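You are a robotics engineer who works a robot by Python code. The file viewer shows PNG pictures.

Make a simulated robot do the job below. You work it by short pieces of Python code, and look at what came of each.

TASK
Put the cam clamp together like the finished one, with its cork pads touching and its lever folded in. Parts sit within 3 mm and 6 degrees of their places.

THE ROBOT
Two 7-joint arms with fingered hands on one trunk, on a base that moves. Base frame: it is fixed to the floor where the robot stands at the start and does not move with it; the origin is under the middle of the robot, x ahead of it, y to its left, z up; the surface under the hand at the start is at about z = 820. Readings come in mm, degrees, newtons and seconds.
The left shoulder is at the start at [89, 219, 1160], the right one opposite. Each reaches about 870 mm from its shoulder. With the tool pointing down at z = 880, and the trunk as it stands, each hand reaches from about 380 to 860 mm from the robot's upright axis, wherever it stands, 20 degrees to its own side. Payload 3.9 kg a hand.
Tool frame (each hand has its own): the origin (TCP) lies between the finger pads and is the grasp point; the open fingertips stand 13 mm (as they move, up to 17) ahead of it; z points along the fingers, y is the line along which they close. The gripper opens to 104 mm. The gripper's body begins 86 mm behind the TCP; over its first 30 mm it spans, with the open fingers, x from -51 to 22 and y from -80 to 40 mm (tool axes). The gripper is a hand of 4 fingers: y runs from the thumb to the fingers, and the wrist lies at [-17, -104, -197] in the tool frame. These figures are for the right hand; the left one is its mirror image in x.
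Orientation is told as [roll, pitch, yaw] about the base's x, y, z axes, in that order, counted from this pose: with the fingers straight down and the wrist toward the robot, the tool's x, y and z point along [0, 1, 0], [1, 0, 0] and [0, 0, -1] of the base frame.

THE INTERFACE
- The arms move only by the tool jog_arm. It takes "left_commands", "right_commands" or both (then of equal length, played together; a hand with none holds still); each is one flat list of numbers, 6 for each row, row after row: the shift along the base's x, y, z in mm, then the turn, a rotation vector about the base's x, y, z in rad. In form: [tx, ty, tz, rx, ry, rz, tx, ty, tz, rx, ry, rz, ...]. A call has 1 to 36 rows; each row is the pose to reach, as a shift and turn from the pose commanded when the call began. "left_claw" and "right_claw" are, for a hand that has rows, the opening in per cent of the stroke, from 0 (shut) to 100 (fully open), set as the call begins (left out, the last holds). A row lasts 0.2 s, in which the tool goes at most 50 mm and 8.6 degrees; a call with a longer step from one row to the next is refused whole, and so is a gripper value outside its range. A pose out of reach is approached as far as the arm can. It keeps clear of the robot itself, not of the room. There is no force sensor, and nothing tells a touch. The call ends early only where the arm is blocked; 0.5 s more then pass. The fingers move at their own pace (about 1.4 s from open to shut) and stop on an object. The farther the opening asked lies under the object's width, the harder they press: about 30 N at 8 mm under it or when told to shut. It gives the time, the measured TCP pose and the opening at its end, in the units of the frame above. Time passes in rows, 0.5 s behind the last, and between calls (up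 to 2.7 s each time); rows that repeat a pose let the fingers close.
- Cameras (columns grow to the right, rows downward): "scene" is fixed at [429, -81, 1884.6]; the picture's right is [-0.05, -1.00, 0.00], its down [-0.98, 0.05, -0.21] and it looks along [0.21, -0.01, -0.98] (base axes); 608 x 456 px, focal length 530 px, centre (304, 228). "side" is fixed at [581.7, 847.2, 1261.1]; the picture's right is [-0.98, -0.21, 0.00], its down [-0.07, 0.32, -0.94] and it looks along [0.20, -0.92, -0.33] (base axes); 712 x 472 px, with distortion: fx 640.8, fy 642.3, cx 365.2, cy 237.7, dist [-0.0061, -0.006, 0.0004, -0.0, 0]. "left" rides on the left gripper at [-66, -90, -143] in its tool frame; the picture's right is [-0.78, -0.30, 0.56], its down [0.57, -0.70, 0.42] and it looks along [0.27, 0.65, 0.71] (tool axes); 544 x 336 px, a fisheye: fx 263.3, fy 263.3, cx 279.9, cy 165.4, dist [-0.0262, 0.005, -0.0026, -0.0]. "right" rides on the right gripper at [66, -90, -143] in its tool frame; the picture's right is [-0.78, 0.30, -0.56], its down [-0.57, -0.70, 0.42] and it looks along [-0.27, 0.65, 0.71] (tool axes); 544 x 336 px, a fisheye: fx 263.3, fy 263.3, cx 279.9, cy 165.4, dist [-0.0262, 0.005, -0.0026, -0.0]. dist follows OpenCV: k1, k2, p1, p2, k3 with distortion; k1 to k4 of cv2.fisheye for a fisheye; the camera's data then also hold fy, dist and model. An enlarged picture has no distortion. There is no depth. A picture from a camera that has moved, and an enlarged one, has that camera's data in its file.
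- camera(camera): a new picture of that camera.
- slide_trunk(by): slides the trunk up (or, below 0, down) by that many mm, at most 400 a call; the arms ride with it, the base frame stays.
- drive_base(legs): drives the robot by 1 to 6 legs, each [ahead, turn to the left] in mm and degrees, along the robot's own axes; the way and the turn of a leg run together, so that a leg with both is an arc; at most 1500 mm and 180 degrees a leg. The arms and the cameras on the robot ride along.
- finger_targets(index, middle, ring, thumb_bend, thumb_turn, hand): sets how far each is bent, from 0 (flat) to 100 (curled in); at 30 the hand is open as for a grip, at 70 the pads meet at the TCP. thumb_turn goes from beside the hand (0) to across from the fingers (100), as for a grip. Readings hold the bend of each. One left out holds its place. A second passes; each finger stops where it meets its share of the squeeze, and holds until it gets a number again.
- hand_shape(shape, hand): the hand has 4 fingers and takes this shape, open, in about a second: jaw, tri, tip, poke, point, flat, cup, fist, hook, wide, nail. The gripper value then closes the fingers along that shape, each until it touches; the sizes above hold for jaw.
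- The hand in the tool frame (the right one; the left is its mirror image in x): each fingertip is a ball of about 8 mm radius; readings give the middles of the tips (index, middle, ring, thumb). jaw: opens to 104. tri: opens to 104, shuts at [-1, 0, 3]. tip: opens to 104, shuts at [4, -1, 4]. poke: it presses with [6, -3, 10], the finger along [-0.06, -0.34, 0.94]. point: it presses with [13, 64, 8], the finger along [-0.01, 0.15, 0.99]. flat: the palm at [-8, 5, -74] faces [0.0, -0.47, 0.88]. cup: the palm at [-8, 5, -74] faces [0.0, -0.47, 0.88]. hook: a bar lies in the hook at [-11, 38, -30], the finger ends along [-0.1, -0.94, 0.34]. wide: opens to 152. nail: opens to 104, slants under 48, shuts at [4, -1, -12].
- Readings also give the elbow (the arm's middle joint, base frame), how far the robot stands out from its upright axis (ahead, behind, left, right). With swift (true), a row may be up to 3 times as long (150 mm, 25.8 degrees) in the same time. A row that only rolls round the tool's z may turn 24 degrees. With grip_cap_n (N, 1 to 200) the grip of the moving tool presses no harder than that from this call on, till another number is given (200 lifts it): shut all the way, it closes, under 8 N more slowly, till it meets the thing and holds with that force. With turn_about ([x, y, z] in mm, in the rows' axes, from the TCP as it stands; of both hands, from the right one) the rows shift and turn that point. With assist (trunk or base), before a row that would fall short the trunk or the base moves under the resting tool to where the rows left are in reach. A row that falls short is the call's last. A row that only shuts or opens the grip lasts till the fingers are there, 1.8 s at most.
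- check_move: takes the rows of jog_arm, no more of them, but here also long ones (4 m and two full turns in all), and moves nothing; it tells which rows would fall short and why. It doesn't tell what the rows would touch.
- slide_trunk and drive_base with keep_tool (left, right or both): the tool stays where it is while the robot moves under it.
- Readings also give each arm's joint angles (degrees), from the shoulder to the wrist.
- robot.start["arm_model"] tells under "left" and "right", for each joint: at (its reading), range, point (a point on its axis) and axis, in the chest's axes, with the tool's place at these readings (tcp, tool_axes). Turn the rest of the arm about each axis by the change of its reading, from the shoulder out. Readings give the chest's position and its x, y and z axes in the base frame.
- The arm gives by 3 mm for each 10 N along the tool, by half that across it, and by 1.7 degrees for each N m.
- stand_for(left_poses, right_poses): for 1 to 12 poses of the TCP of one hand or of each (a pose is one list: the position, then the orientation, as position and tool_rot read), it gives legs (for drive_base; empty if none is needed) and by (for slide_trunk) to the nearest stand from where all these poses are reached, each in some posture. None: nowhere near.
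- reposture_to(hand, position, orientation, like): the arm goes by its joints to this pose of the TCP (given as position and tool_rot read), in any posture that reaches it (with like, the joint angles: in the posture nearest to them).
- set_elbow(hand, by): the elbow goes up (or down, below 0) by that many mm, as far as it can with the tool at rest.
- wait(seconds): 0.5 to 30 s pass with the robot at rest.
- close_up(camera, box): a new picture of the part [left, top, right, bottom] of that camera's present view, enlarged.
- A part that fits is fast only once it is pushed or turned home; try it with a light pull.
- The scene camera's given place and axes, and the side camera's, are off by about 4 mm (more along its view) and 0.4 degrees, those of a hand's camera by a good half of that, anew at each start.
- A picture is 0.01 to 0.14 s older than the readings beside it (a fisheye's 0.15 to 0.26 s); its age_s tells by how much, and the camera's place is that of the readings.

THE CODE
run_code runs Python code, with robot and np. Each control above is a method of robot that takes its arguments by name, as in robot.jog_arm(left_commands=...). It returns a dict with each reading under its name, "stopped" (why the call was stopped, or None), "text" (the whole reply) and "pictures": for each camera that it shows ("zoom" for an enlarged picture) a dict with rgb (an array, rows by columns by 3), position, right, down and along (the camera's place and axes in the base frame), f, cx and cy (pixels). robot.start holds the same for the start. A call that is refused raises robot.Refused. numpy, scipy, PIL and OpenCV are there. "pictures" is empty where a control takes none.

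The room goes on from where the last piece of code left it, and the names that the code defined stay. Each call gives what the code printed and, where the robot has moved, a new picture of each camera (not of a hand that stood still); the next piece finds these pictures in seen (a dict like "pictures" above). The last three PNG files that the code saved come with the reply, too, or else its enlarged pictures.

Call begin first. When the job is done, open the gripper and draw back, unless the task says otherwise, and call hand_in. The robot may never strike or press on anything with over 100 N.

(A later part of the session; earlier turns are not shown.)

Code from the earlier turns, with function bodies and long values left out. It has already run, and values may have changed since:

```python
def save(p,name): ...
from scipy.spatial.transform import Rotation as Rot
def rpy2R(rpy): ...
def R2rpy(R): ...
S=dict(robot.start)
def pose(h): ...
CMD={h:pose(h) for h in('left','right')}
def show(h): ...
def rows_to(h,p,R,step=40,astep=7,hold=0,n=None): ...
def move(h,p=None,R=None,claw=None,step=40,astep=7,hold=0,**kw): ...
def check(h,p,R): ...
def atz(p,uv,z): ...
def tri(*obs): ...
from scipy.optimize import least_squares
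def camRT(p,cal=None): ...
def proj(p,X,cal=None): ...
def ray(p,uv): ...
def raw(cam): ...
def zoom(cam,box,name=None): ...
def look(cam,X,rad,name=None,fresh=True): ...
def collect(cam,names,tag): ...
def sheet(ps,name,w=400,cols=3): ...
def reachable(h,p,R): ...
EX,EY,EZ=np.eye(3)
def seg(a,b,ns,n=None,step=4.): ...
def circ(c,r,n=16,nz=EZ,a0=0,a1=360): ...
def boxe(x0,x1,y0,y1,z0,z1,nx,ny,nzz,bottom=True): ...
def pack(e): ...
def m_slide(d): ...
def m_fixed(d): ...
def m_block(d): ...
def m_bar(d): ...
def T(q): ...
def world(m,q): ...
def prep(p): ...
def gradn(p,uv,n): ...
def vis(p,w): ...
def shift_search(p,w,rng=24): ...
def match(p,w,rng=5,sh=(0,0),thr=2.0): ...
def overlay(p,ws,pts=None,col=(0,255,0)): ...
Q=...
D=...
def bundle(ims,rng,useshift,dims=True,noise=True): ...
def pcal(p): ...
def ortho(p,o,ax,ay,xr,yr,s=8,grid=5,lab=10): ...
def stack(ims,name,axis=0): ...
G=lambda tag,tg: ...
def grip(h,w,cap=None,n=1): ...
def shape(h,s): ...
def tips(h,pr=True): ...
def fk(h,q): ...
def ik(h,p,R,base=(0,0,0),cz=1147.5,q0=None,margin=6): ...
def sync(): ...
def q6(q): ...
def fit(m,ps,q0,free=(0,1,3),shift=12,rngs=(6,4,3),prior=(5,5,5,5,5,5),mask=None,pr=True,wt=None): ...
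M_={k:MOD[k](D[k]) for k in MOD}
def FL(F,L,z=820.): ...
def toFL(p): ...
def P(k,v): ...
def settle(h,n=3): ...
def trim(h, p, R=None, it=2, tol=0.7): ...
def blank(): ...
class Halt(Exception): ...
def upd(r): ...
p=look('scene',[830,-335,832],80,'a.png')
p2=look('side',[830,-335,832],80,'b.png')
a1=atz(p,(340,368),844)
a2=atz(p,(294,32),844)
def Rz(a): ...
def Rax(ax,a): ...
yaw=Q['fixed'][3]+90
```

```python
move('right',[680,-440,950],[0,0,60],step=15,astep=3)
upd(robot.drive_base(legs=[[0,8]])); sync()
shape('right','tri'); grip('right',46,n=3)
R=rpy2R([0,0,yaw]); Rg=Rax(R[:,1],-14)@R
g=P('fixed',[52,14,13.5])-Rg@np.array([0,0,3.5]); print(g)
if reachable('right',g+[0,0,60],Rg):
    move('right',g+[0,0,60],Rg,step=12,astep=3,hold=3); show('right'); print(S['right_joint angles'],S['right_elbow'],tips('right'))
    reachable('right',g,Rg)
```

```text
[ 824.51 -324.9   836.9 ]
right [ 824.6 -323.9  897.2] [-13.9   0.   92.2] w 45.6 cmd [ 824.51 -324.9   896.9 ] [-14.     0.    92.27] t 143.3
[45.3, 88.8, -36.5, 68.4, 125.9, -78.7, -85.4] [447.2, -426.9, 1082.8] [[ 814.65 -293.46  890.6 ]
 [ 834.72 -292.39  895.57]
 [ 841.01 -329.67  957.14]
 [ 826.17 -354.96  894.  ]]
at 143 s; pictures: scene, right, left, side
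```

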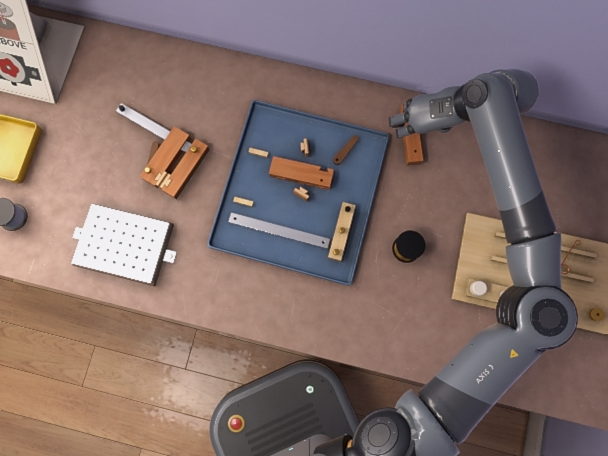

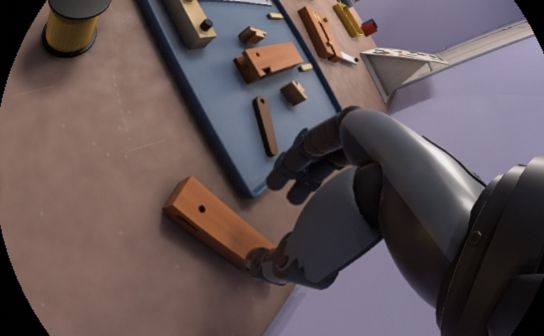

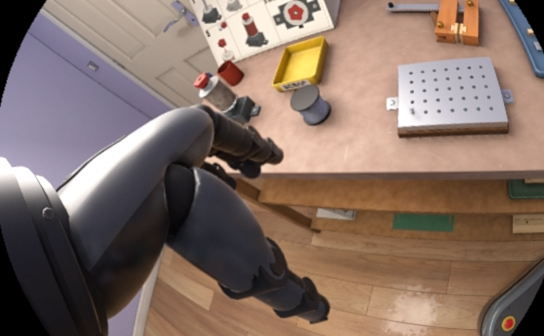

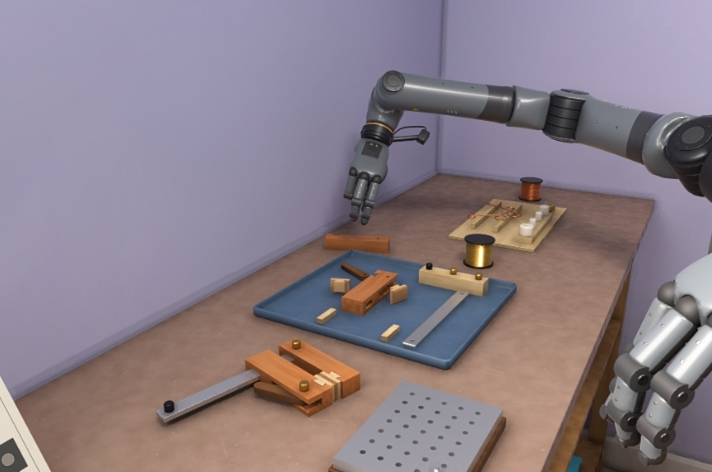

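```python
def creep(h,p,R=None,chunk=15,step=5,tol=4,hold=1):
    p=np.array(p,float); p0=CMD[h][0].copy(); n=max(1,int(np.ceil(np.linalg.norm(p-p0)/chunk)))
    e0=pose(h)[0]-CMD[h][0]
    for i in range(1,n+1):
        move(h,p0+(p-p0)*i/n,R,step=step,astep=2,hold=hold)
        e=pose(h)[0]-CMD[h][0]
        if np.linalg.norm(e-e0)>tol: show(h); raise Halt('tracking error %s'%e)
def view(h,cams,X,rad,name='a.png',w=480):
    ps=[look(c,X,rad) for c in cams]; ps=[p for p in ps if p is not None]; sheet(ps,name,w,len(ps)); return ps
creep('right',g+[0,-1,20]); show('right'); print(tips('right'))
ps=view('right',['right','side'],g+[-10,0,5],60)
fit(M_['fixed'],ps[:1],Q['fixed'],free=(0,1,2,3),shift=15)
```

```text
right [ 825.1 -325.1  856.4] [-13.8   0.   92.2] w 45.6 cmd [ 824.51 -325.9   856.9 ] [-14.     0.    92.27] t 148.4
[[ 815.14 -294.66  849.81]
 [ 835.22 -293.59  854.75]
 [ 841.61 -330.87  916.31]
 [ 826.67 -356.16  853.2 ]]
fit [ 774.22 -340.49  820.89    2.12    0.      0.  ] d [ 0.27  0.43  0.89 -0.15  0.    0.  ] [('right', 86, 92)]
at 149 s; pictures: scene, right, side, a.png
```

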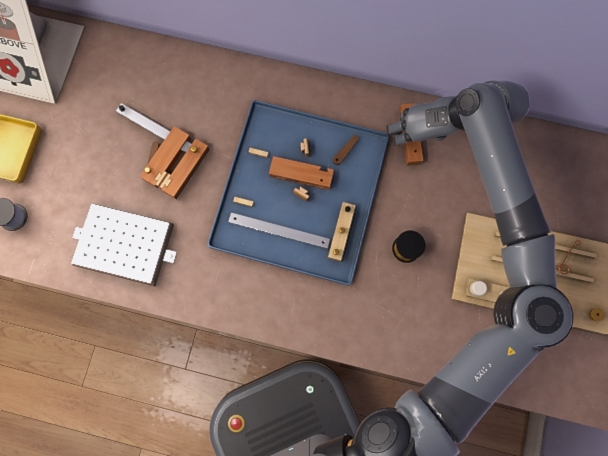

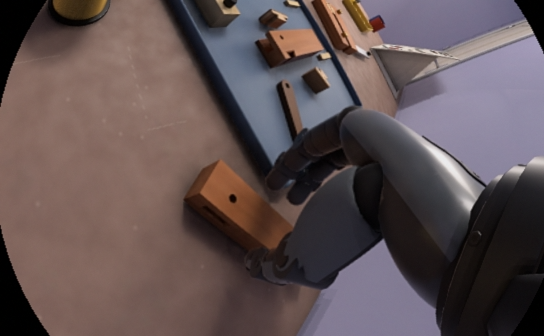

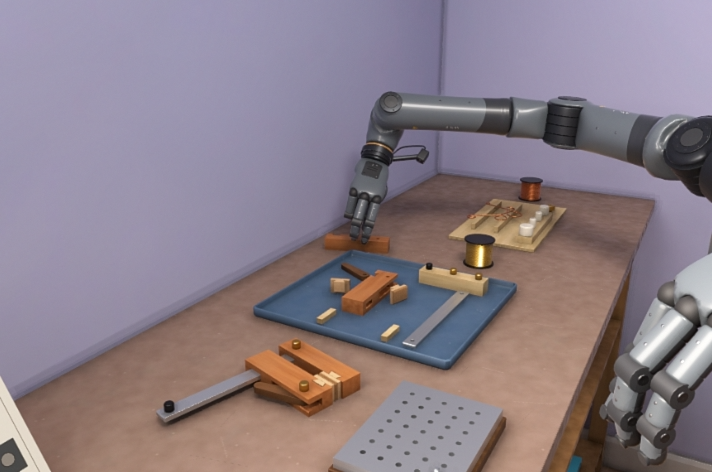

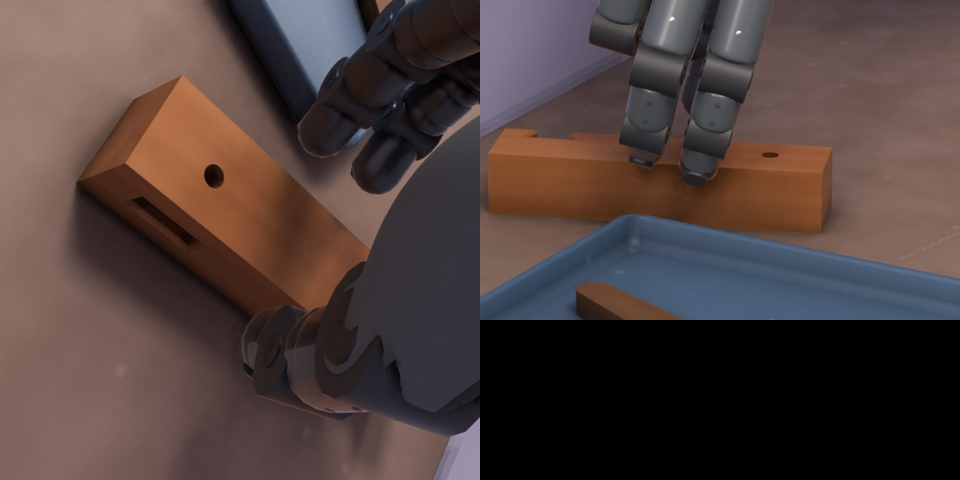

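```python
creep('right',g+[0,-1,2],chunk=9,step=4); show('right')
grip('right',0,cap=14); show('right'); print(S['right_fingertips'],S['right_bend'])
if 24<S['right_grip_width']<34:
    creep('right',g+[0,-1,25],chunk=12,step=5); show('right')
ps=view('right',['right','side'],g+[-10,0,15],70)
qq=fit(M_['fixed'],ps,Q['fixed']+[0,0,23,0],free=(0,1,2,3,4,5),shift=15)
```

```text
right [ 825.6 -324.2  839.2] [-13.8   0.   92.2] w 45.6 cmd [ 824.51 -325.9   838.9 ] [-14.     0.    92.27] t 153.2
right [ 825.8 -324.3  838.9] [-13.8   0.   92.2] w 26.2 cmd [ 824.51 -325.9   838.9 ] [-14.     0.    92.27] t 154.5
[[8.2, 18.2, 3.5], [-11.1, 19.1, 4.4], [-30.1, -6.4, -54.8], [0.3, -24.0, 1.9]] [62.0, 62.0, 96.0, 59.0, 100.0]
right [ 825.7 -324.7  862.6] [-13.8   0.   92.2] w 23.7 cmd [ 824.51 -325.9   861.9 ] [-14.     0.    92.27] t 156.8
fit [ 774.6  -345.44  843.46    3.7    -0.58    0.07] d [ 0.65 -4.52  0.46  1.43 -0.58  0.07] [('right', 48, 67), ('side', 106, 112)]
at 157 s; pictures: scene, right, side, a.png
```

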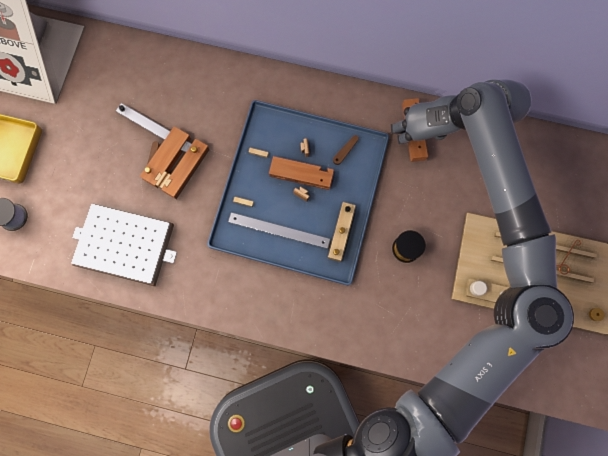

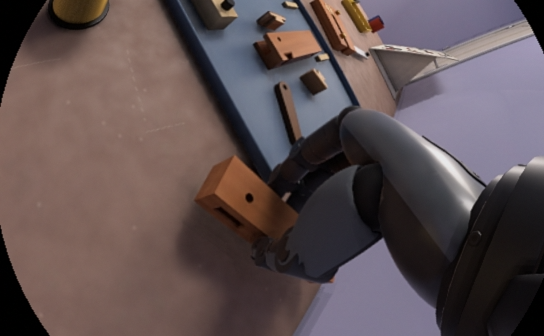

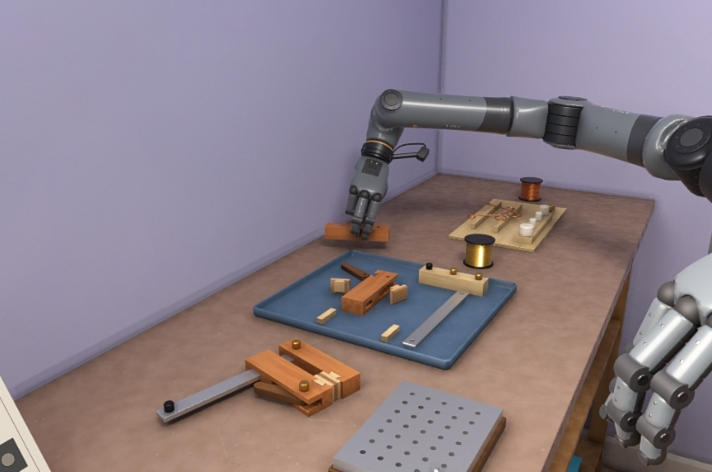

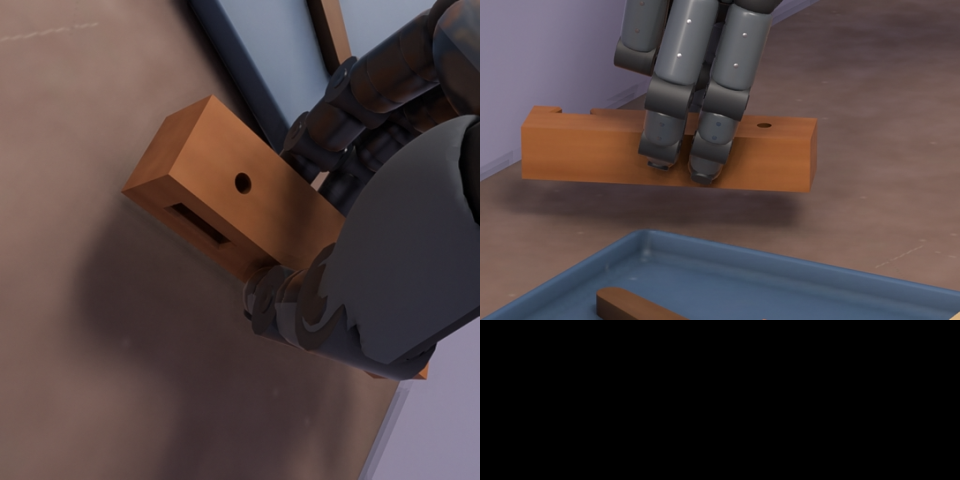

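```python
HELD={}
def attach(h,q):
    R,t=T(q); p,Rh=CMD[h]; HELD[h]=(Rh.T@R,Rh.T@(t-p))
def heldq(h):
    p,Rh=CMD[h]; R=Rh@HELD[h][0]; t=p+Rh@HELD[h][1]; e=Rot.from_matrix(R).as_euler('xyz',degrees=True); return np.r_[t,e[2],e[0],e[1]]
def handfor(h,q):
    R,t=T(q); Rh=R@HELD[h][0].T; return t-Rh@HELD[h][1],Rh
def qat(pt_local,pt_world,yaw): return np.r_[np.array(pt_world,float)-Rz(yaw)@np.array(pt_local,float),yaw]
attach('right',qq)
move('right',[800,-330,925],step=12)
qt=qat([63,15,0],FL(515,-70,905),-106.3)
ph,Rh=handfor('right',qt); print(ph,R2rpy(Rh),ik('right',ph,Rh,(103,-27,21),1054),ik('right',ph-[0,0,85],Rh,(103,-27,21),1054))
pm,Rm=handfor('right',qat([63,15,0],[680,-310,910],-45))
if reachable('right',pm,Rm):
    move('right',pm,Rm,step=15,astep=4); print(S['right_joint angles'])
    if reachable('right',ph,Rh):
        move('right',ph,Rh,step=15,astep=4,hold=2); show('right'); print(S['right_joint angles'],S['right_elbow'])
        reachable('right',ph-[0,0,85],Rh)
```

```text
[ 479.05 -200.56  923.67] [-14.06  -0.58 -17.73] (106.1, array([ -60.,  123.,   75.,  138.,  100., -108.,   99.])) (135.0, array([  29.,   87.,  -35.,  138.,   74., -109.,   92.]))
[29.2, 146.7, -44.0, 131.6, 136.7, -21.1, -28.9]
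right hand would fall short: row 2, 3, 4, 5, 6, 7, 8 (row 2: joint 2, 4 at its end (1 is at the shoulder); short by 25.0 mm and 7.0 degrees; the last pose is in reach with the trunk moved by -100.0 mm; with assist the robot looks for a place from which the rows are in reach)
right fingertips at the last pose, as now bent (base frame): [[499.0, -199.0, 918.0], [494.0, -217.0, 923.0], [471.0, -211.0, 994.0], [458.0, -195.0, 921.0]]
at 165 s; pictures: scene, right, side
```

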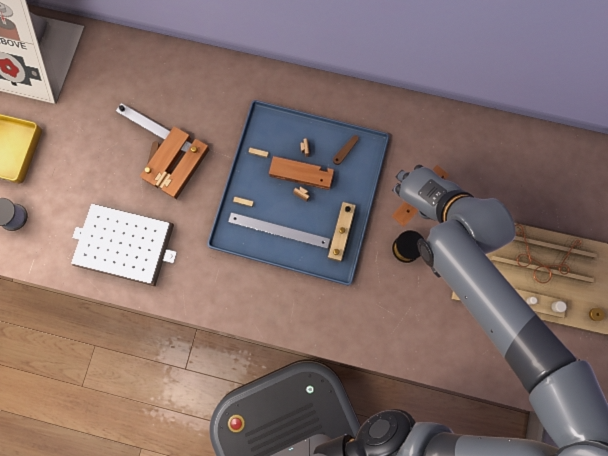

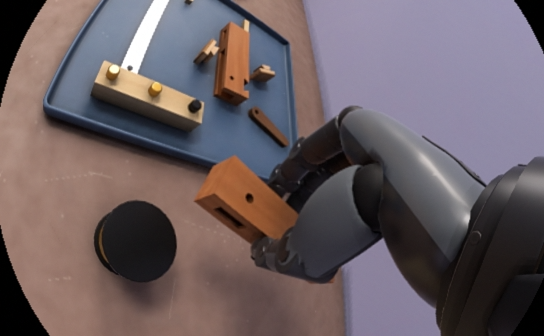

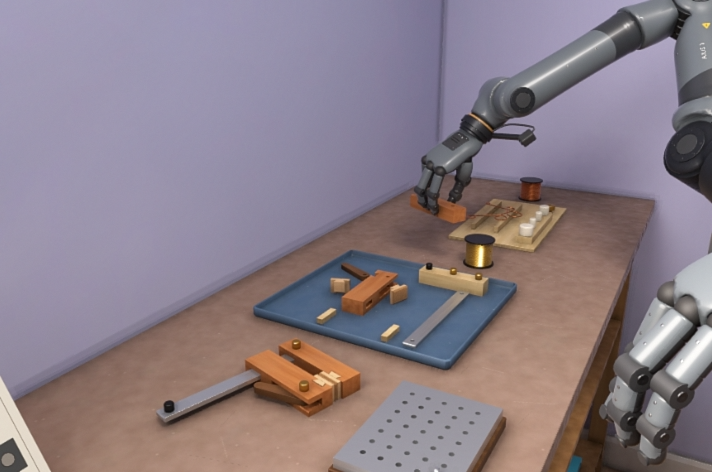

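```python
for base in[(103,-27,-16),(103,-27,-28),(50,-12,-16),(0,0,-16)]:
    print(base,ik('right',CMD['right'][0],CMD['right'][1],base,1054),ik('right',ph,Rh,base,1054),ik('right',ph-[0,0,85],Rh,base,1054))
```

```text
(103, -27, -16) (0.0, array([ 53.,  50., -34., 109.,  67., -76.,  -7.])) (33.1, array([  90.,   52.,  -73.,  138.,   71., -109.,   99.])) (28.0, array([  74.,   48.,  -80.,  138.,   48., -109.,   99.]))
(103, -27, -28) (0.0, array([ 69.,  39., -49.,  97.,  71., -69., -10.])) (0.0, array([  84.,   41.,  -70.,  138.,   57., -109.,   92.])) (0.0, array([  70.,   36.,  -78.,  135.,   37., -109.,   90.]))
(50, -12, -16) (0.0, array([ 60.,  46., -38.,  95.,  69., -73., -14.])) (0.0, array([  77.,   54.,  -66.,  138.,   55., -109.,   89.])) (0.0, array([  60.,   48.,  -70.,  135.,   35., -109.,   86.]))
(0, 0, -16) (0.0, array([ 66.,  38., -38.,  78.,  68., -72., -22.])) (0.0, array([  71.,   48.,  -61.,  127.,   48., -109.,   79.])) (0.0, array([  52.,   39.,  -59.,  124.,   26., -109.,   72.]))
at 165 s; pictures: none, as the robot has not moved
```

```python
move('right',CMD['right'][0]+[30,0,0],step=12)
upd(robot.drive_base(legs=[[0,-30]],keep_tool='right')); 
pr_=CMD['right']; sync(); print(pr_[0]-CMD['right'][0]); show('right'); show('left'); print(S['robot x, y, heading'],S['right_joint angles'])
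qt=qat([63,15,0],FL(772,-115,890),-106.3)
ph,Rh=handfor('right',qt)
if reachable('right',ph+[0,0,15],Rh):
    move('right',ph+[0,0,15],Rh,step=12,astep=4,hold=1); creep('right',ph+[0,0,-50],chunk=25); show('right'); print(S['right_joint angles'],S['right_elbow'])
X=P(heldq('right'),[63,15,12]); ps=view('right',['right','side','scene'],X,80)
qq=fit(M_['fixed'],ps,heldq('right'),free=(0,1,2,3,4,5),shift=15)
```

```text
[-1.69 -2.28 -0.63]
right [ 704.  -298.5  929.3] [-14.1  -0.7  43.9] w 23.6 cmd [ 704.  -298.5  929.3] [-14.1  -0.7  43.9] t 170.4
left [ 505.2  394.2 1019.8] [ 0.2  0.2 12.3] w 96.1 cmd [ 505.2  394.2 1019.8] [ 0.2  0.2 12.3] t 170.4
[101.5, -26.6, 12.2] [11.4, 123.6, -16.2, 122.6, 106.9, -31.3, -6.4]
right [ 713.  -315.   858.5] [-14.1  -0.5 -17.9] w 23.8 cmd [ 713.09 -315.88  858.67] [-14.06  -0.58 -17.73] t 178.4
[-40.6, 135.1, 21.7, 119.6, 65.0, -55.0, 89.5] [362.1, -418.2, 1223.2]
fit [ 710.65 -260.52  838.86 -107.15   -0.07    0.08] d [-1.33  1.86 -1.14 -0.85 -0.07  0.08] [('right', 76, 85), ('side', 101, 111), ('scene', 61, 87)]
at 179 s; pictures: scene, right, left, side, a.png
```

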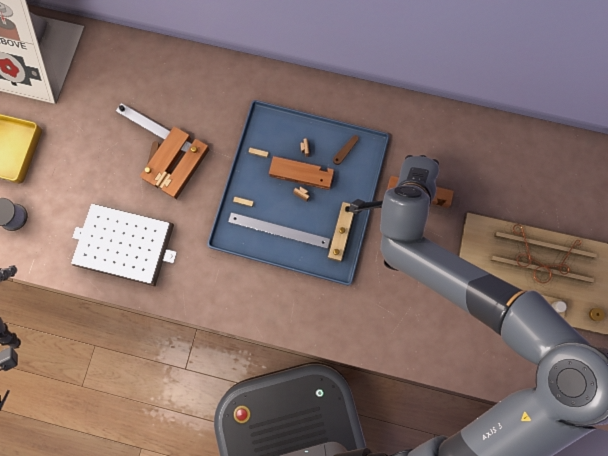

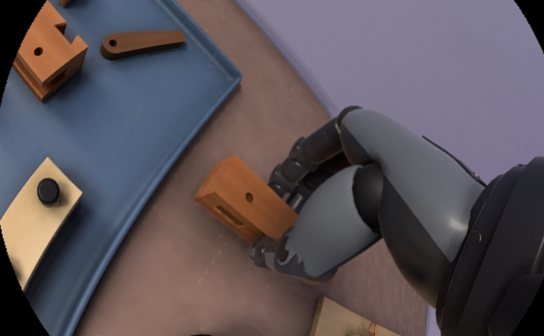

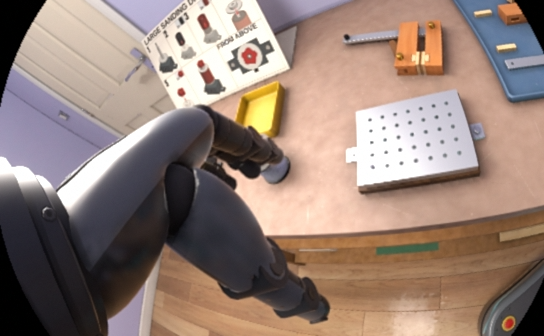

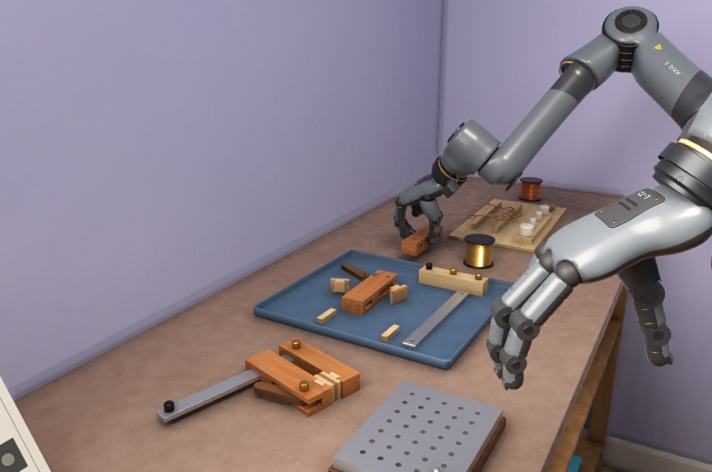

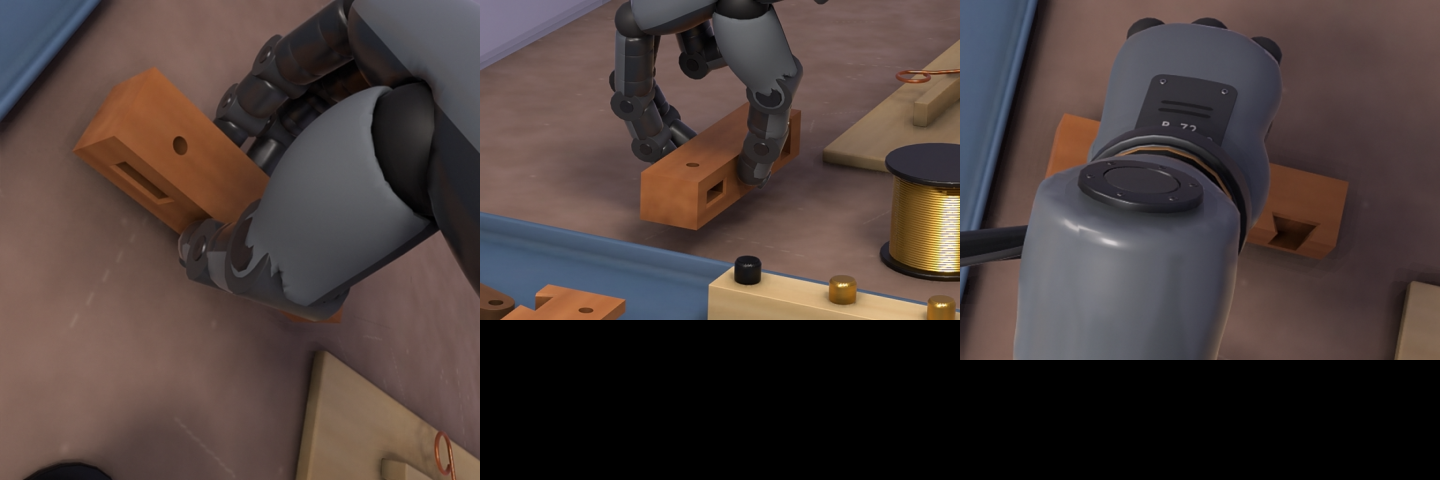

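```python
creep('right',CMD['right'][0]+[0,0,-18.9],chunk=10,step=4,hold=2); show('right')
grip('right',46,n=4); creep('right',CMD['right'][0]+[0,0,70],chunk=35,step=8)
move('right',[700,-400,960],[0,0,-10],step=15,astep=3,hold=2); print(S['right_joint angles'])
q0=qq.copy(); q0[2]=820; q0[4:]=0
X=P(q0,[63,15,12]); ps=view('right',['right','side','scene'],X,75)
Q['fixed']=fit(M_['fixed'],ps[1:],q0,shift=15)[:4]
```

```text
right [ 711.8 -315.9  838.5] [-14.1  -0.5 -17.9] w 23.6 cmd [ 713.09 -315.88  839.77] [-14.06  -0.58 -17.73] t 183.3
[-20.2, 90.9, 30.3, 117.4, 70.3, -72.6, 46.6]
fit [ 710.43 -260.94  820.   -106.99    0.      0.  ] d [-0.21 -0.42  0.    0.16  0.    0.  ] [('side', 109, 110), ('scene', 99, 112)]
at 191 s; pictures: scene, right, side, a.png
```

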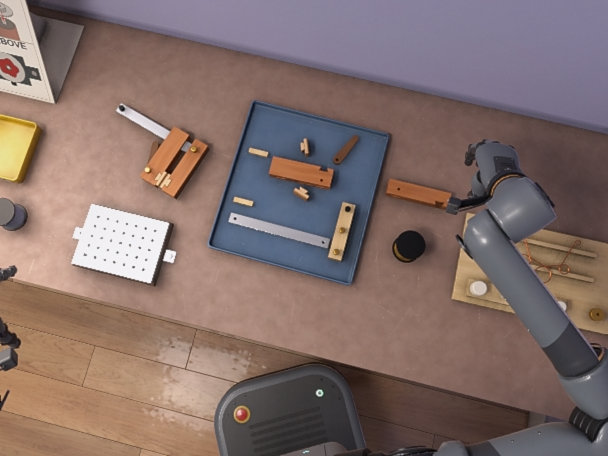

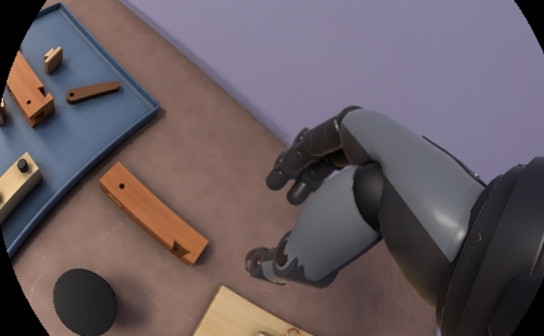

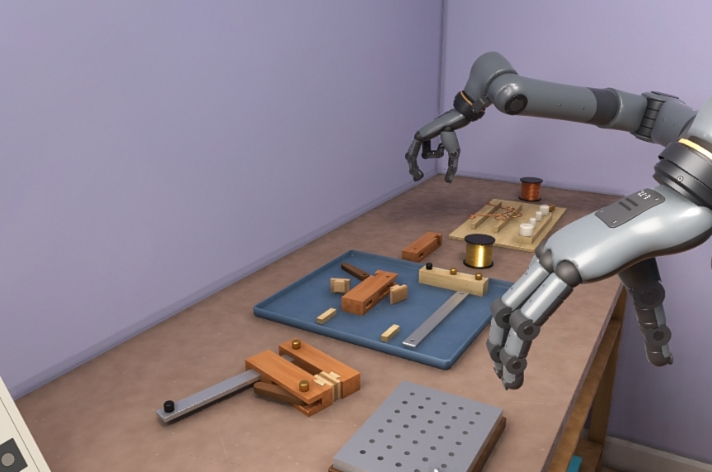

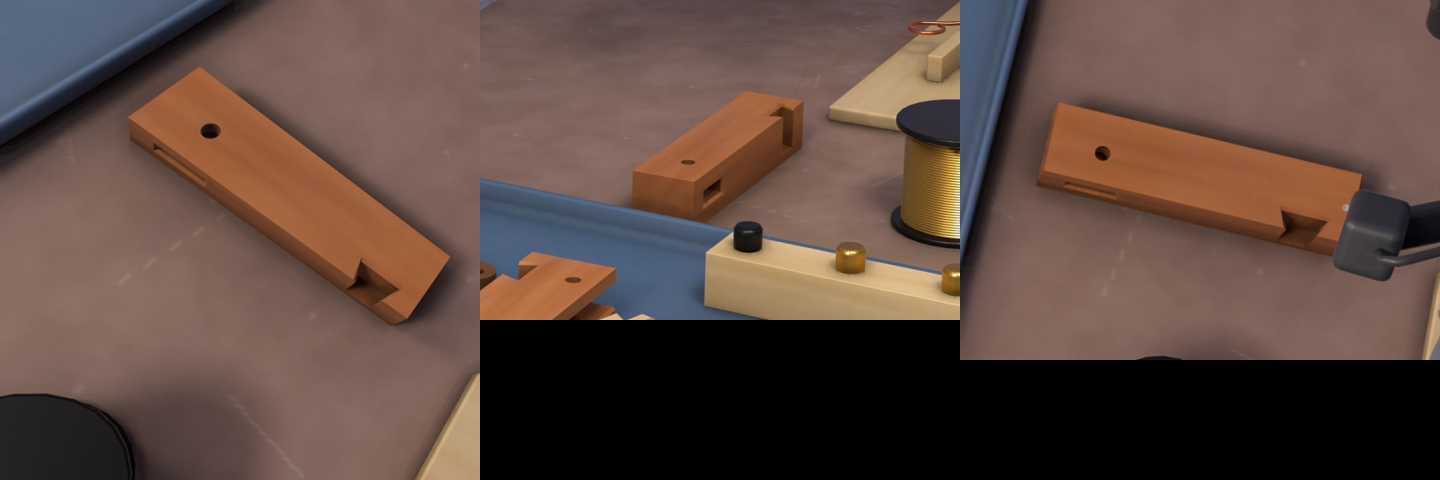

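```python
def m_pad(d):
    hl,t,H,dd,w0,w1,tc,ch,zb=d
    e=seg((-hl,0,H),(-w0,0,H),[EZ,-EY],5)+seg((w0,0,H),(hl,0,H),[EZ,-EY],5)+seg((-hl,t,H),(hl,t,H),[EZ],14)
    for s in(-1,1):
        e+=seg((s*hl,0,H),(s*hl,t,H),[EZ,s*EX],3)+seg((s*hl,0,0),(s*hl,0,H),[-EY,s*EX],10)+seg((s*hl,tc,ch),(s*hl,tc,H-ch),[EY,s*EX],9)
        nf=np.array([s*dd,(w1-w0),0])/np.hypot(dd,w1-w0)
        e+=seg((s*w0,0,H),(s*w1,-dd,H),[EZ,nf],4)+seg((s*w1,-dd,zb+2),(s*w1,-dd,H),[-EY],8)+seg((s*hl,0,0),(s*hl,t,0),[s*EX],3)
    e+=seg((-w1,-dd,H),(w1,-dd,H),[EZ,-EY],9)+seg((-hl,tc,H-ch),(hl,tc,H-ch),[EY,(EY+EZ)/1.414],14)+seg((-hl,tc,ch),(hl,tc,ch),[EY],12)
    return pack(e)
def m_lever(d):
    L,r0,r1,H,hr=d; a=np.arcsin((r0-r1)/L); e=[]
    for s in(-1,1):
        n=np.array([np.sin(a),s*np.cos(a),0]); e+=seg(r0*n+[0,0,H],r1*n+[L,0,H],[EZ,n],20)+seg(r0*n,r1*n+[L,0,0],[n],12)
    A=np.degrees(a)
    return pack(e+circ((0,0,H),r0,12,EZ,90-A,270+A)+circ((L,0,H),r1,12,EZ,-90+A,90-A)+circ((0,0,H),hr,12))
def fitdims(fm,d,sets,rngs=(5,3,2),free=(0,1,3)):
    d=np.array(d,float); qs=[q6(q) for _,q in sets]; free=list(free); nd=len(d); d0=d.copy()
    for rng in rngs:
        m=fm(d); obs=[[match(p,world(m,q),rng,shift_search(p,world(m,q),5) if rng==rngs[0] else (0,0)) for p in ps] for (ps,_),q in zip(sets,qs)]
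        def f(x):
            pts=fm(x[:nd])[0]; res=[(x[:nd]-d0)/1.0]
            for j,((ps,_),ob) in enumerate(zip(sets,obs)):
                q=qs[j].copy(); q[free]=x[nd+j*len(free):nd+(j+1)*len(free)]; R,t=T(q); W=pts@R.T+t
                for p,(i,uv,n) in zip(ps,ob):
                    r=((proj(p,W[i],pcal(p))-uv)*n).sum(1); res.append(np.sign(r)*np.sqrt(np.log1p((r/.8)**2)))
            return np.concatenate(res)
        s=least_squares(f,np.concatenate([d]+[q[free] for q in qs])); d=s.x[:nd]
        for j in range(len(qs)): qs[j][free]=s.x[nd+j*len(free):nd+(j+1)*len(free)]
    return d,qs
pA=[look(c,[816,-100,836],24) for c in('scene','side')]; pB=[look(c,[716,-88,836],24) for c in('scene','side')]; pL=[look(c,[811,-186,830],45) for c in('scene','side','right')]
old=[G(t,'slide') for t in('L2','L4','L5','R2','R4')]
d,qs=fitdims(m_pad,[16,5,23.8,7,6.2,9,8,2,3.5],[(pA+old,[816.5,-99.2,824.3,-177.2]),(pB+old,[718.9,-89.6,824.3,55])]); print(d,qs)
D['pad']=d; M_['pad']=m_pad(d); Q['padA'],Q['padB']=qs
d,qs=fitdims(m_lever,[62.2,8.2,6.3,9,3.3],[(pL[:2],[788.2,-165.3,824.3,-42.2])]); print(d,qs)
D['lever']=d; M_['lever']=m_lever(d); Q['lever']=qs[0]
sheet([overlay(p,[world(M_['pad'],Q['padA'])]) for p in pA]+[overlay(pL[0],[world(M_['lever'],Q['lever'])])]+[overlay(p,[world(M_['pad'],Q['padB'])]) for p in pB]+[overlay(pL[1],[world(M_['lever'],Q['lever'])])],'a.png',500,3)
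```

```text
[15.94  4.7  23.87  7.32  5.94  9.06  7.66  1.99  3.49] [array([ 816.63,  -99.37,  824.3 , -176.44,    0.  ,    0.  ]), array([718.98, -89.64, 824.3 ,  55.06,   0.  ,   0.  ])]
[60.4   9.33  6.35  9.05  3.44] [array([ 789.59, -166.36,  824.3 ,  -41.99,    0.  ,    0.  ])]
at 194 s; pictures: a.png
```

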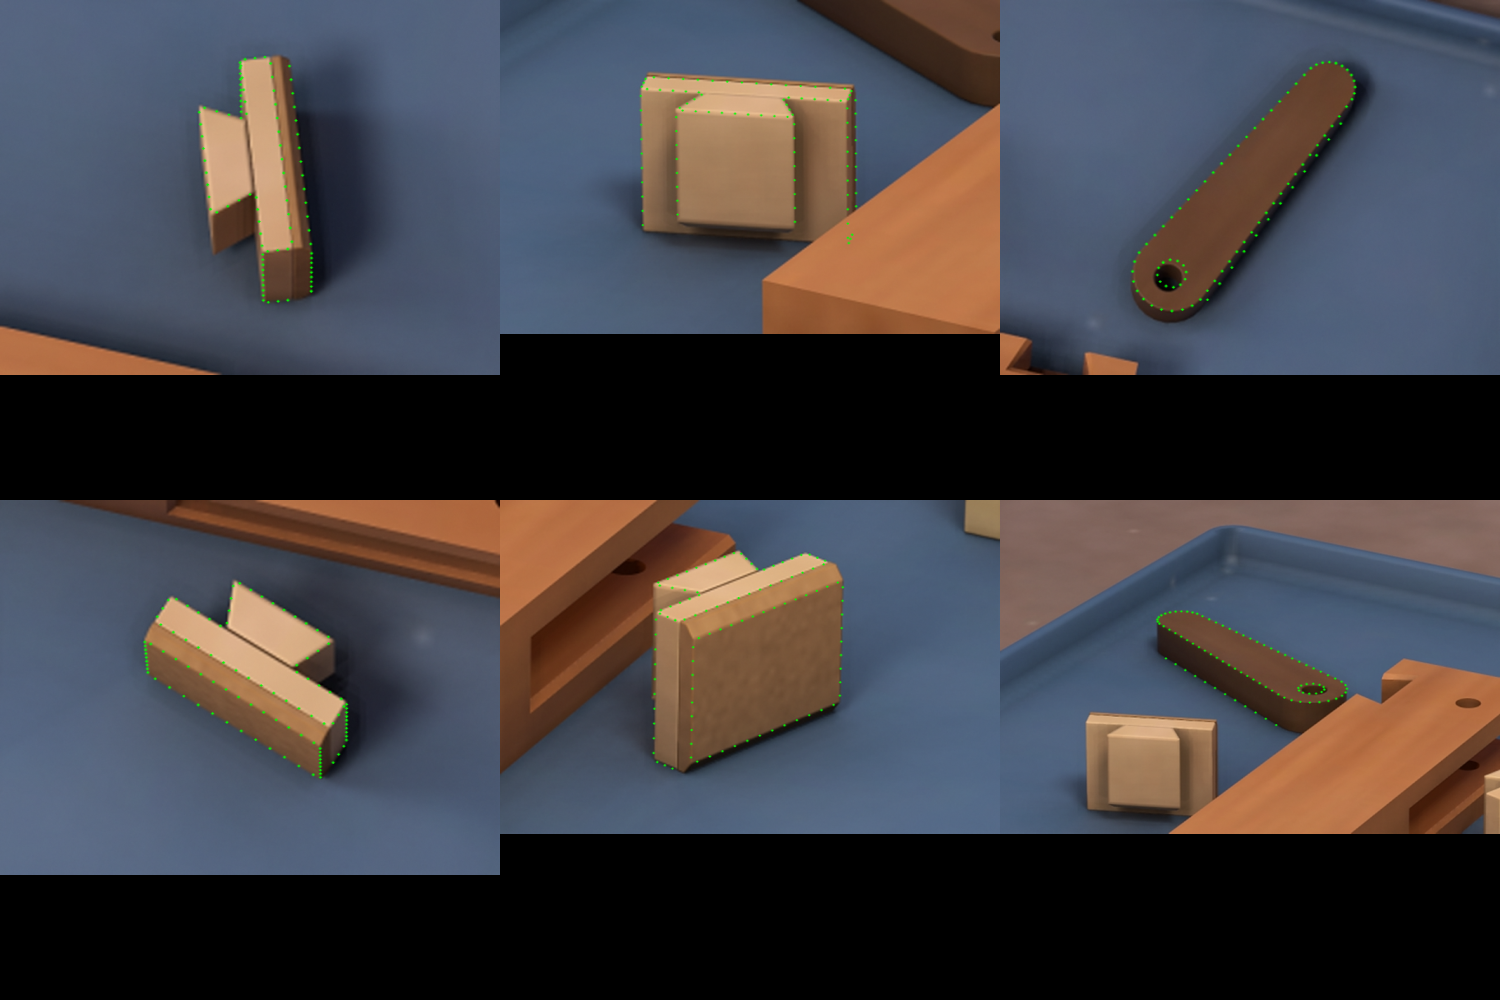

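```python
def m_lever(d):
    L,r0,r1,H,hr,ex,ey=d; a=np.arcsin((r0-r1)/(L-ex)); e=[]; c0=np.array([ex,ey,0]); c1=np.array([L,ey,0])
    for s in(-1,1):
        n=np.array([np.sin(a),s*np.cos(a),0]); e+=seg(c0+r0*n+[0,0,H],c1+r1*n+[0,0,H],[EZ,n],20)+seg(c0+r0*n,c1+r1*n,[n],12)
    A=np.degrees(a)
    return pack(e+circ(c0+[0,0,H],r0,12,EZ,90-A,270+A)+circ(c1+[0,0,H],r1,12,EZ,-90+A,90-A)+circ((0,0,H),hr,12))
d,qs=fitdims(m_lever,[62,9.3,6.35,9,3.4,1.5,0],[(pL[:2],[788.3,-165.3,824.3,-42.])]); print(d,qs)
D['lever']=d; M_['lever']=m_lever(d); Q['lever']=qs[0]
gs=P('slide',[107.7,0.25,0]); print(gs)
for base in[(103,-27,-16),(103,-27,-25),(103,-27,-35)]:
    print(base,ik('left',[816,-99,847],[0,0,-86.4],base,1054),ik('left',gs+[0,0,40],[0,0,-16],base,1054))
blank()
```

```text
[61.77  9.34  6.35  9.07  3.3   1.41  0.01] [array([ 788.55, -165.45,  824.3 ,  -41.99,    0.  ,    0.  ])]
[ 768.54 -137.74  824.4 ]
(103, -27, -16) (0.0, array([ 63.,  35., -34.,  64.,  83., -79., -41.])) (0.0, array([ 57.,  36., -47.,  96.,  36., -85.,  57.]))
(103, -27, -25) (0.0, array([ 52.,  49., -29.,  77.,  86., -78., -36.])) (0.0, array([ 44.,  41., -33., 104.,  31., -91.,  54.]))
(103, -27, -35) (0.0, array([ 36.,  63., -18.,  88.,  90., -76., -34.])) (0.0, array([ 35.,  64., -31., 115.,  41., -86.,  64.]))
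at 194 s; pictures: z.png
```

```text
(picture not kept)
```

```python
if reachable('right',[660,-330,1040],[0,0,10]): move('right',[660,-330,1040],[0,0,10],step=20,astep=4)
upd(robot.drive_base(legs=[[0,-37]])); sync(); show('left'); show('right'); print(S['robot x, y, heading'],S['left_joint angles'])
shape('left','tri'); grip('left',30,n=3)
Rg=rpy2R([0,0,Q['padA'][3]+90]); g=P('padA',[0,0.2,23.87-4.2])-Rg@np.array([1.2,0,3.5]); print(g)
if reachable('left',g+[0,0,60],Rg):
    move('left',g+[0,0,60],Rg,step=15,astep=4,hold=3); show('left'); print(S['left_joint angles'],S['left_elbow'],S['left_fingertips'])
    reachable('left',g,Rg)
```

```text
left [ 678.4   68.9 1019.2] [  0.1   0.1 -24.7] w 96.1 cmd [ 678.4   68.9 1019.2] [  0.1   0.1 -24.7] t 199.9
right [ 364.9 -605.2 1040. ] [  0.   -0.1 -27.2] w 45.3 cmd [ 364.9 -605.2 1040. ] [ -0.   -0.1 -27.2] t 199.9
[99.6, -27.2, -25.3] [55.3, 123.8, -38.6, 135.4, 99.4, -56.7, 42.8]
[815.44 -99.64 847.47]
left [815.7 -99.9 908.7] [ -0.1   0.1 -86.6] w 30.7 cmd [815.44 -99.64 907.47] [  0.     0.   -86.44] t 207.2
[64.8, 60.3, -44.4, 78.0, 101.6, -73.4, -34.1] [552.0, 221.0, 1044.8] [[-9.2, 23.5, 4.2], [10.7, 23.2, 3.0], [30.7, -7.3, -53.9], [0.4, -24.8, 2.0]]
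at 207 s; pictures: scene, right, left, side
```

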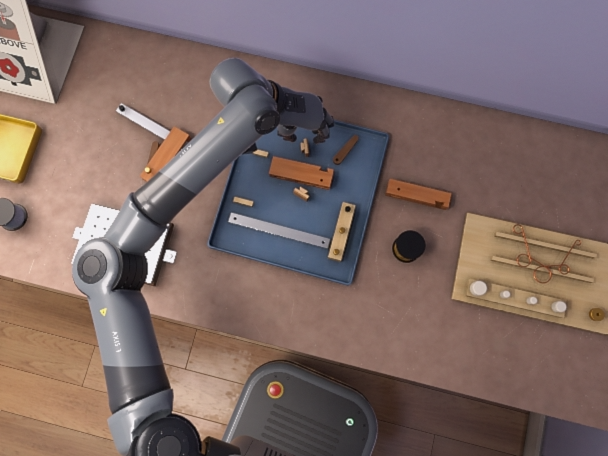

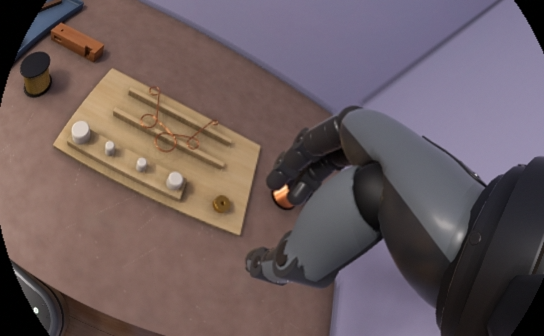

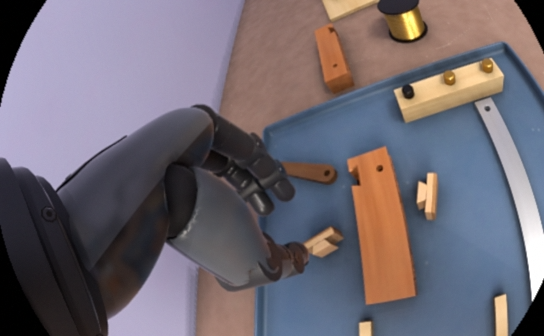

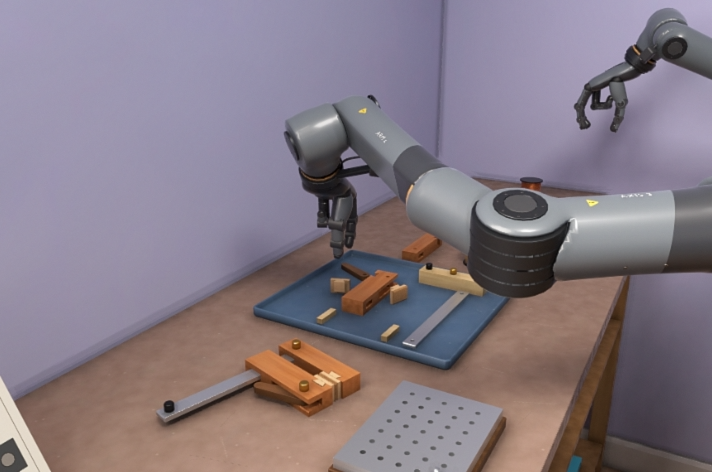

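```python
CEN={'slide':([63,-19,12],70),'fixed':([63,15,12],70),'block':([0,0,12],65)}
ERR={}
def locate(h,k='slide',X=None,rad=None,pr=True):
    p=look(h,P(k,CEN[k][0] if X is None else X),rad or CEN[k][1])
    q=fit(M_[k],[p],Q[k],free=(0,1,2),shift=14,pr=False); e=q[:3]-Q[k][:3]
    ERR[h]=e; tp=pose(h)[0]-e
    if pr: print('true',tp,'reading err',e,'cmd-true',CMD[h][0]-tp)
    return tp
def hlook(h,X,rad,name=None):
    p=look(h,X,rad,name)
    if p is not None: p['position']=np.array(p['position'])-ERR.get(h,0)
    return p
def servo(h,target,k='slide',it=2,tol=0.5,**kw):
    for i in range(it+1):
        tp=locate(h,k,**kw); e=np.array(target)-tp
        if np.linalg.norm(e)<tol or i==it: break
        move(h,CMD[h][0]+e,hold=2)
    return tp
creep('left',g+[0,0,20],chunk=20); servo('left',g+[0,0,20]); print(g,tips('left')-ERR['left'])
ps=view('left',['left','side','scene'],g+[0,0,5],40)
```

```text
true [ 815.01 -100.13  869.71] reading err [ 0.09  0.13 -2.21] cmd-true [ 0.43  0.49 -2.24]
true [ 814.37 -101.39  866.72] reading err [ 1.43  1.59 -1.42] cmd-true [ 1.5   2.24 -1.49]
true [816.04 -97.5  864.31] reading err [1.06 0.   0.79] cmd-true [0.91 0.1  1.67]
[815.44 -99.64 847.47] [[ 808.28 -121.51  860.08]
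 [ 828.13 -120.    861.25]
 [ 846.33  -88.43  918.16]
 [ 814.92  -72.72  862.35]]
at 211 s; pictures: scene, left, side, a.png
```

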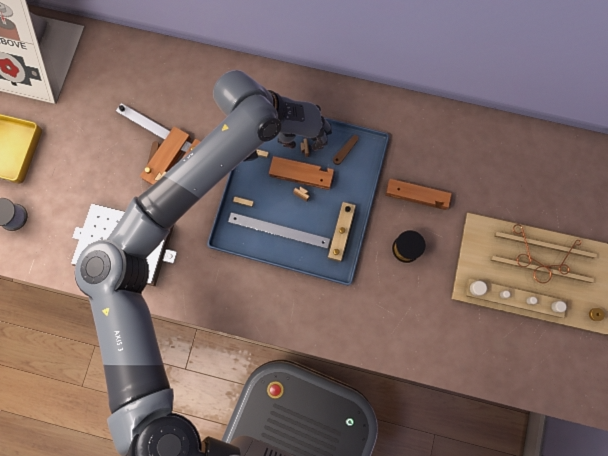

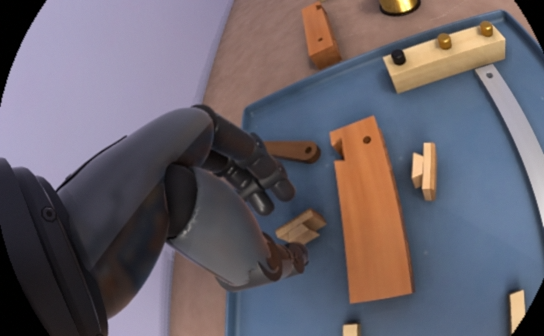

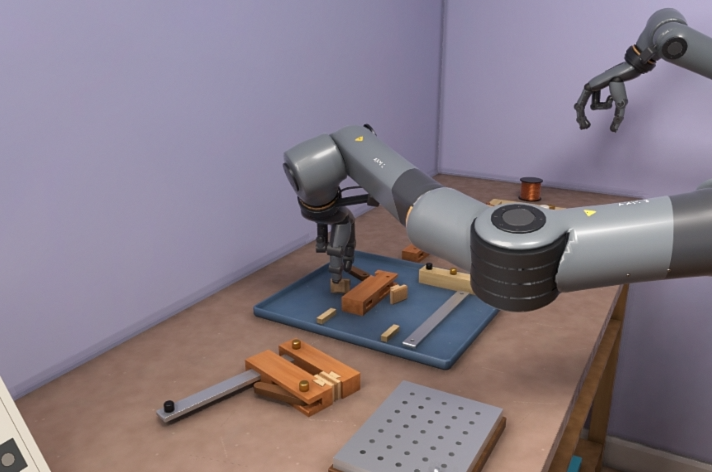

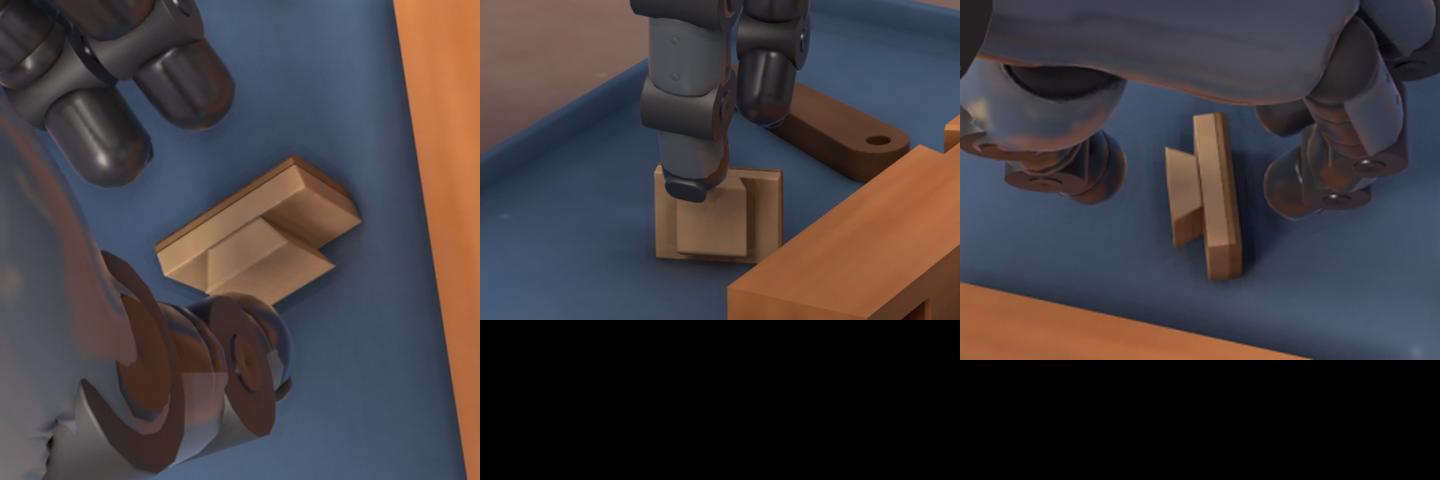

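```python
def wait(s=1.): return upd(robot.wait(seconds=s))
locate('left'); wait(1); locate('left'); print('--')
for dv in [(0,-1,0),(0,-1,0),(0,0,1),(0,0,1),(0,0,1),(-1,0,0),(1,0,0)]:
    move('left',CMD['left'][0]+dv,hold=1); print(dv); locate('left'); wait(1.); locate('left')
blank()
```

```text
true [816.04 -97.5  864.3 ] reading err [1.06 0.   0.8 ] cmd-true [0.91 0.1  1.68]
true [815.83 -97.79 864.59] reading err [1.17 0.09 0.61] cmd-true [1.12 0.38 1.39]
--
(0, -1, 0)
true [815.22 -98.11 865.26] reading err [ 1.68 -0.89  0.34] cmd-true [ 1.73 -0.3   0.72]
true [815.34 -99.14 865.19] reading err [1.66 0.24 0.41] cmd-true [1.6  0.74 0.79]
(0, -1, 0)
true [815.35 -99.1  865.1 ] reading err [1.65 0.2  0.5 ] cmd-true [ 1.59 -0.3   0.88]
true [815.34 -99.14 865.1 ] reading err [1.66 0.24 0.5 ] cmd-true [ 1.6  -0.27  0.88]
(0, 0, 1)
true [ 816.59 -100.92  866.54] reading err [0.11 1.22 0.46] cmd-true [0.35 1.52 0.44]
true [ 816.41 -100.81  866.6 ] reading err [0.29 1.01 0.2 ] cmd-true [0.53 1.4  0.38]
(0, 0, 1)
true [ 816.34 -100.19  869.28] reading err [ 0.96 -0.31 -0.98] cmd-true [ 0.61  0.79 -1.3 ]
true [ 816.38 -100.25  869.6 ] reading err [ 0.92 -0.25 -1.4 ] cmd-true [ 0.57  0.84 -1.62]
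(0, 0, 1)
true [817.97 -99.65 868.97] reading err [-0.07  0.85  0.33] cmd-true [-1.02  0.24  0.01]
true [817.95 -99.91 869.55] reading err [-0.15  1.01 -0.35] cmd-true [-1.01  0.51 -0.57]
(-1, 0, 0)
true [816.23 -99.39 868.37] reading err [-0.33  0.99  0.83] cmd-true [-0.29 -0.02  0.61]
true [815.93 -99.33 868.7 ] reading err [0.17 0.93 0.3 ] cmd-true [ 0.01 -0.08  0.28]
(1, 0, 0)
true [ 815.8  -100.89  868.62] reading err [ 1.3   0.99 -0.32] cmd-true [1.15 1.48 0.36]
true [ 816.96 -100.94  868.57] reading err [ 0.14  1.14 -0.17] cmd-true [-0.01  1.53  0.41]
at 223 s; pictures: scene, left, side, z.png
```

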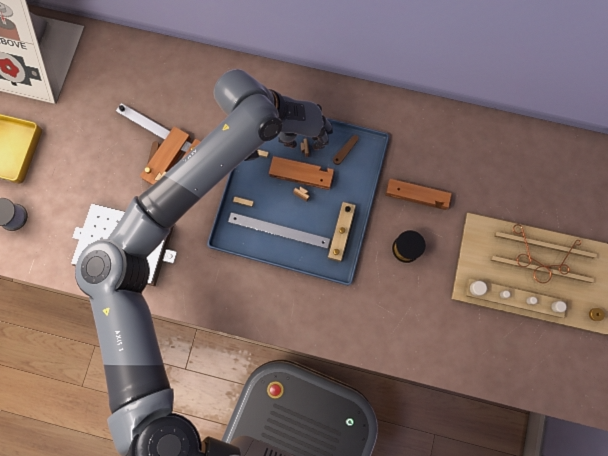

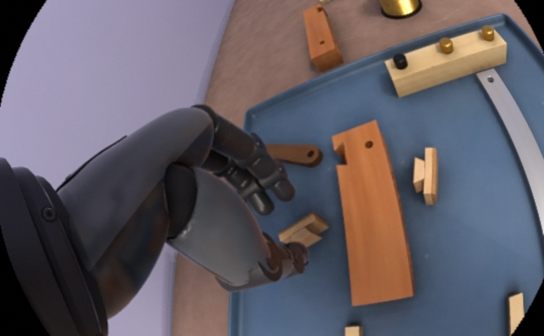

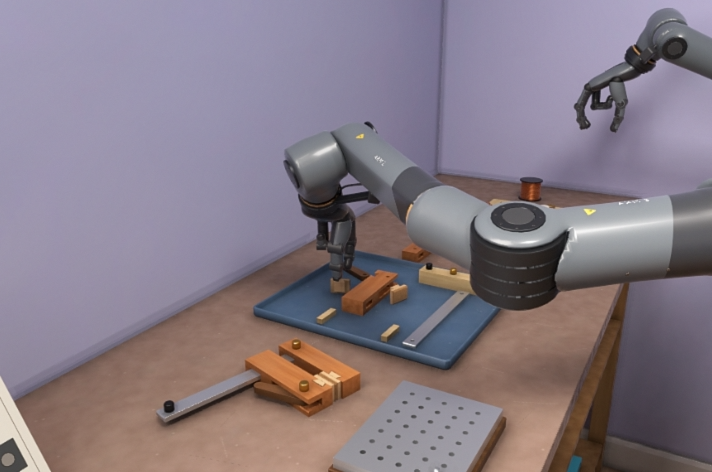

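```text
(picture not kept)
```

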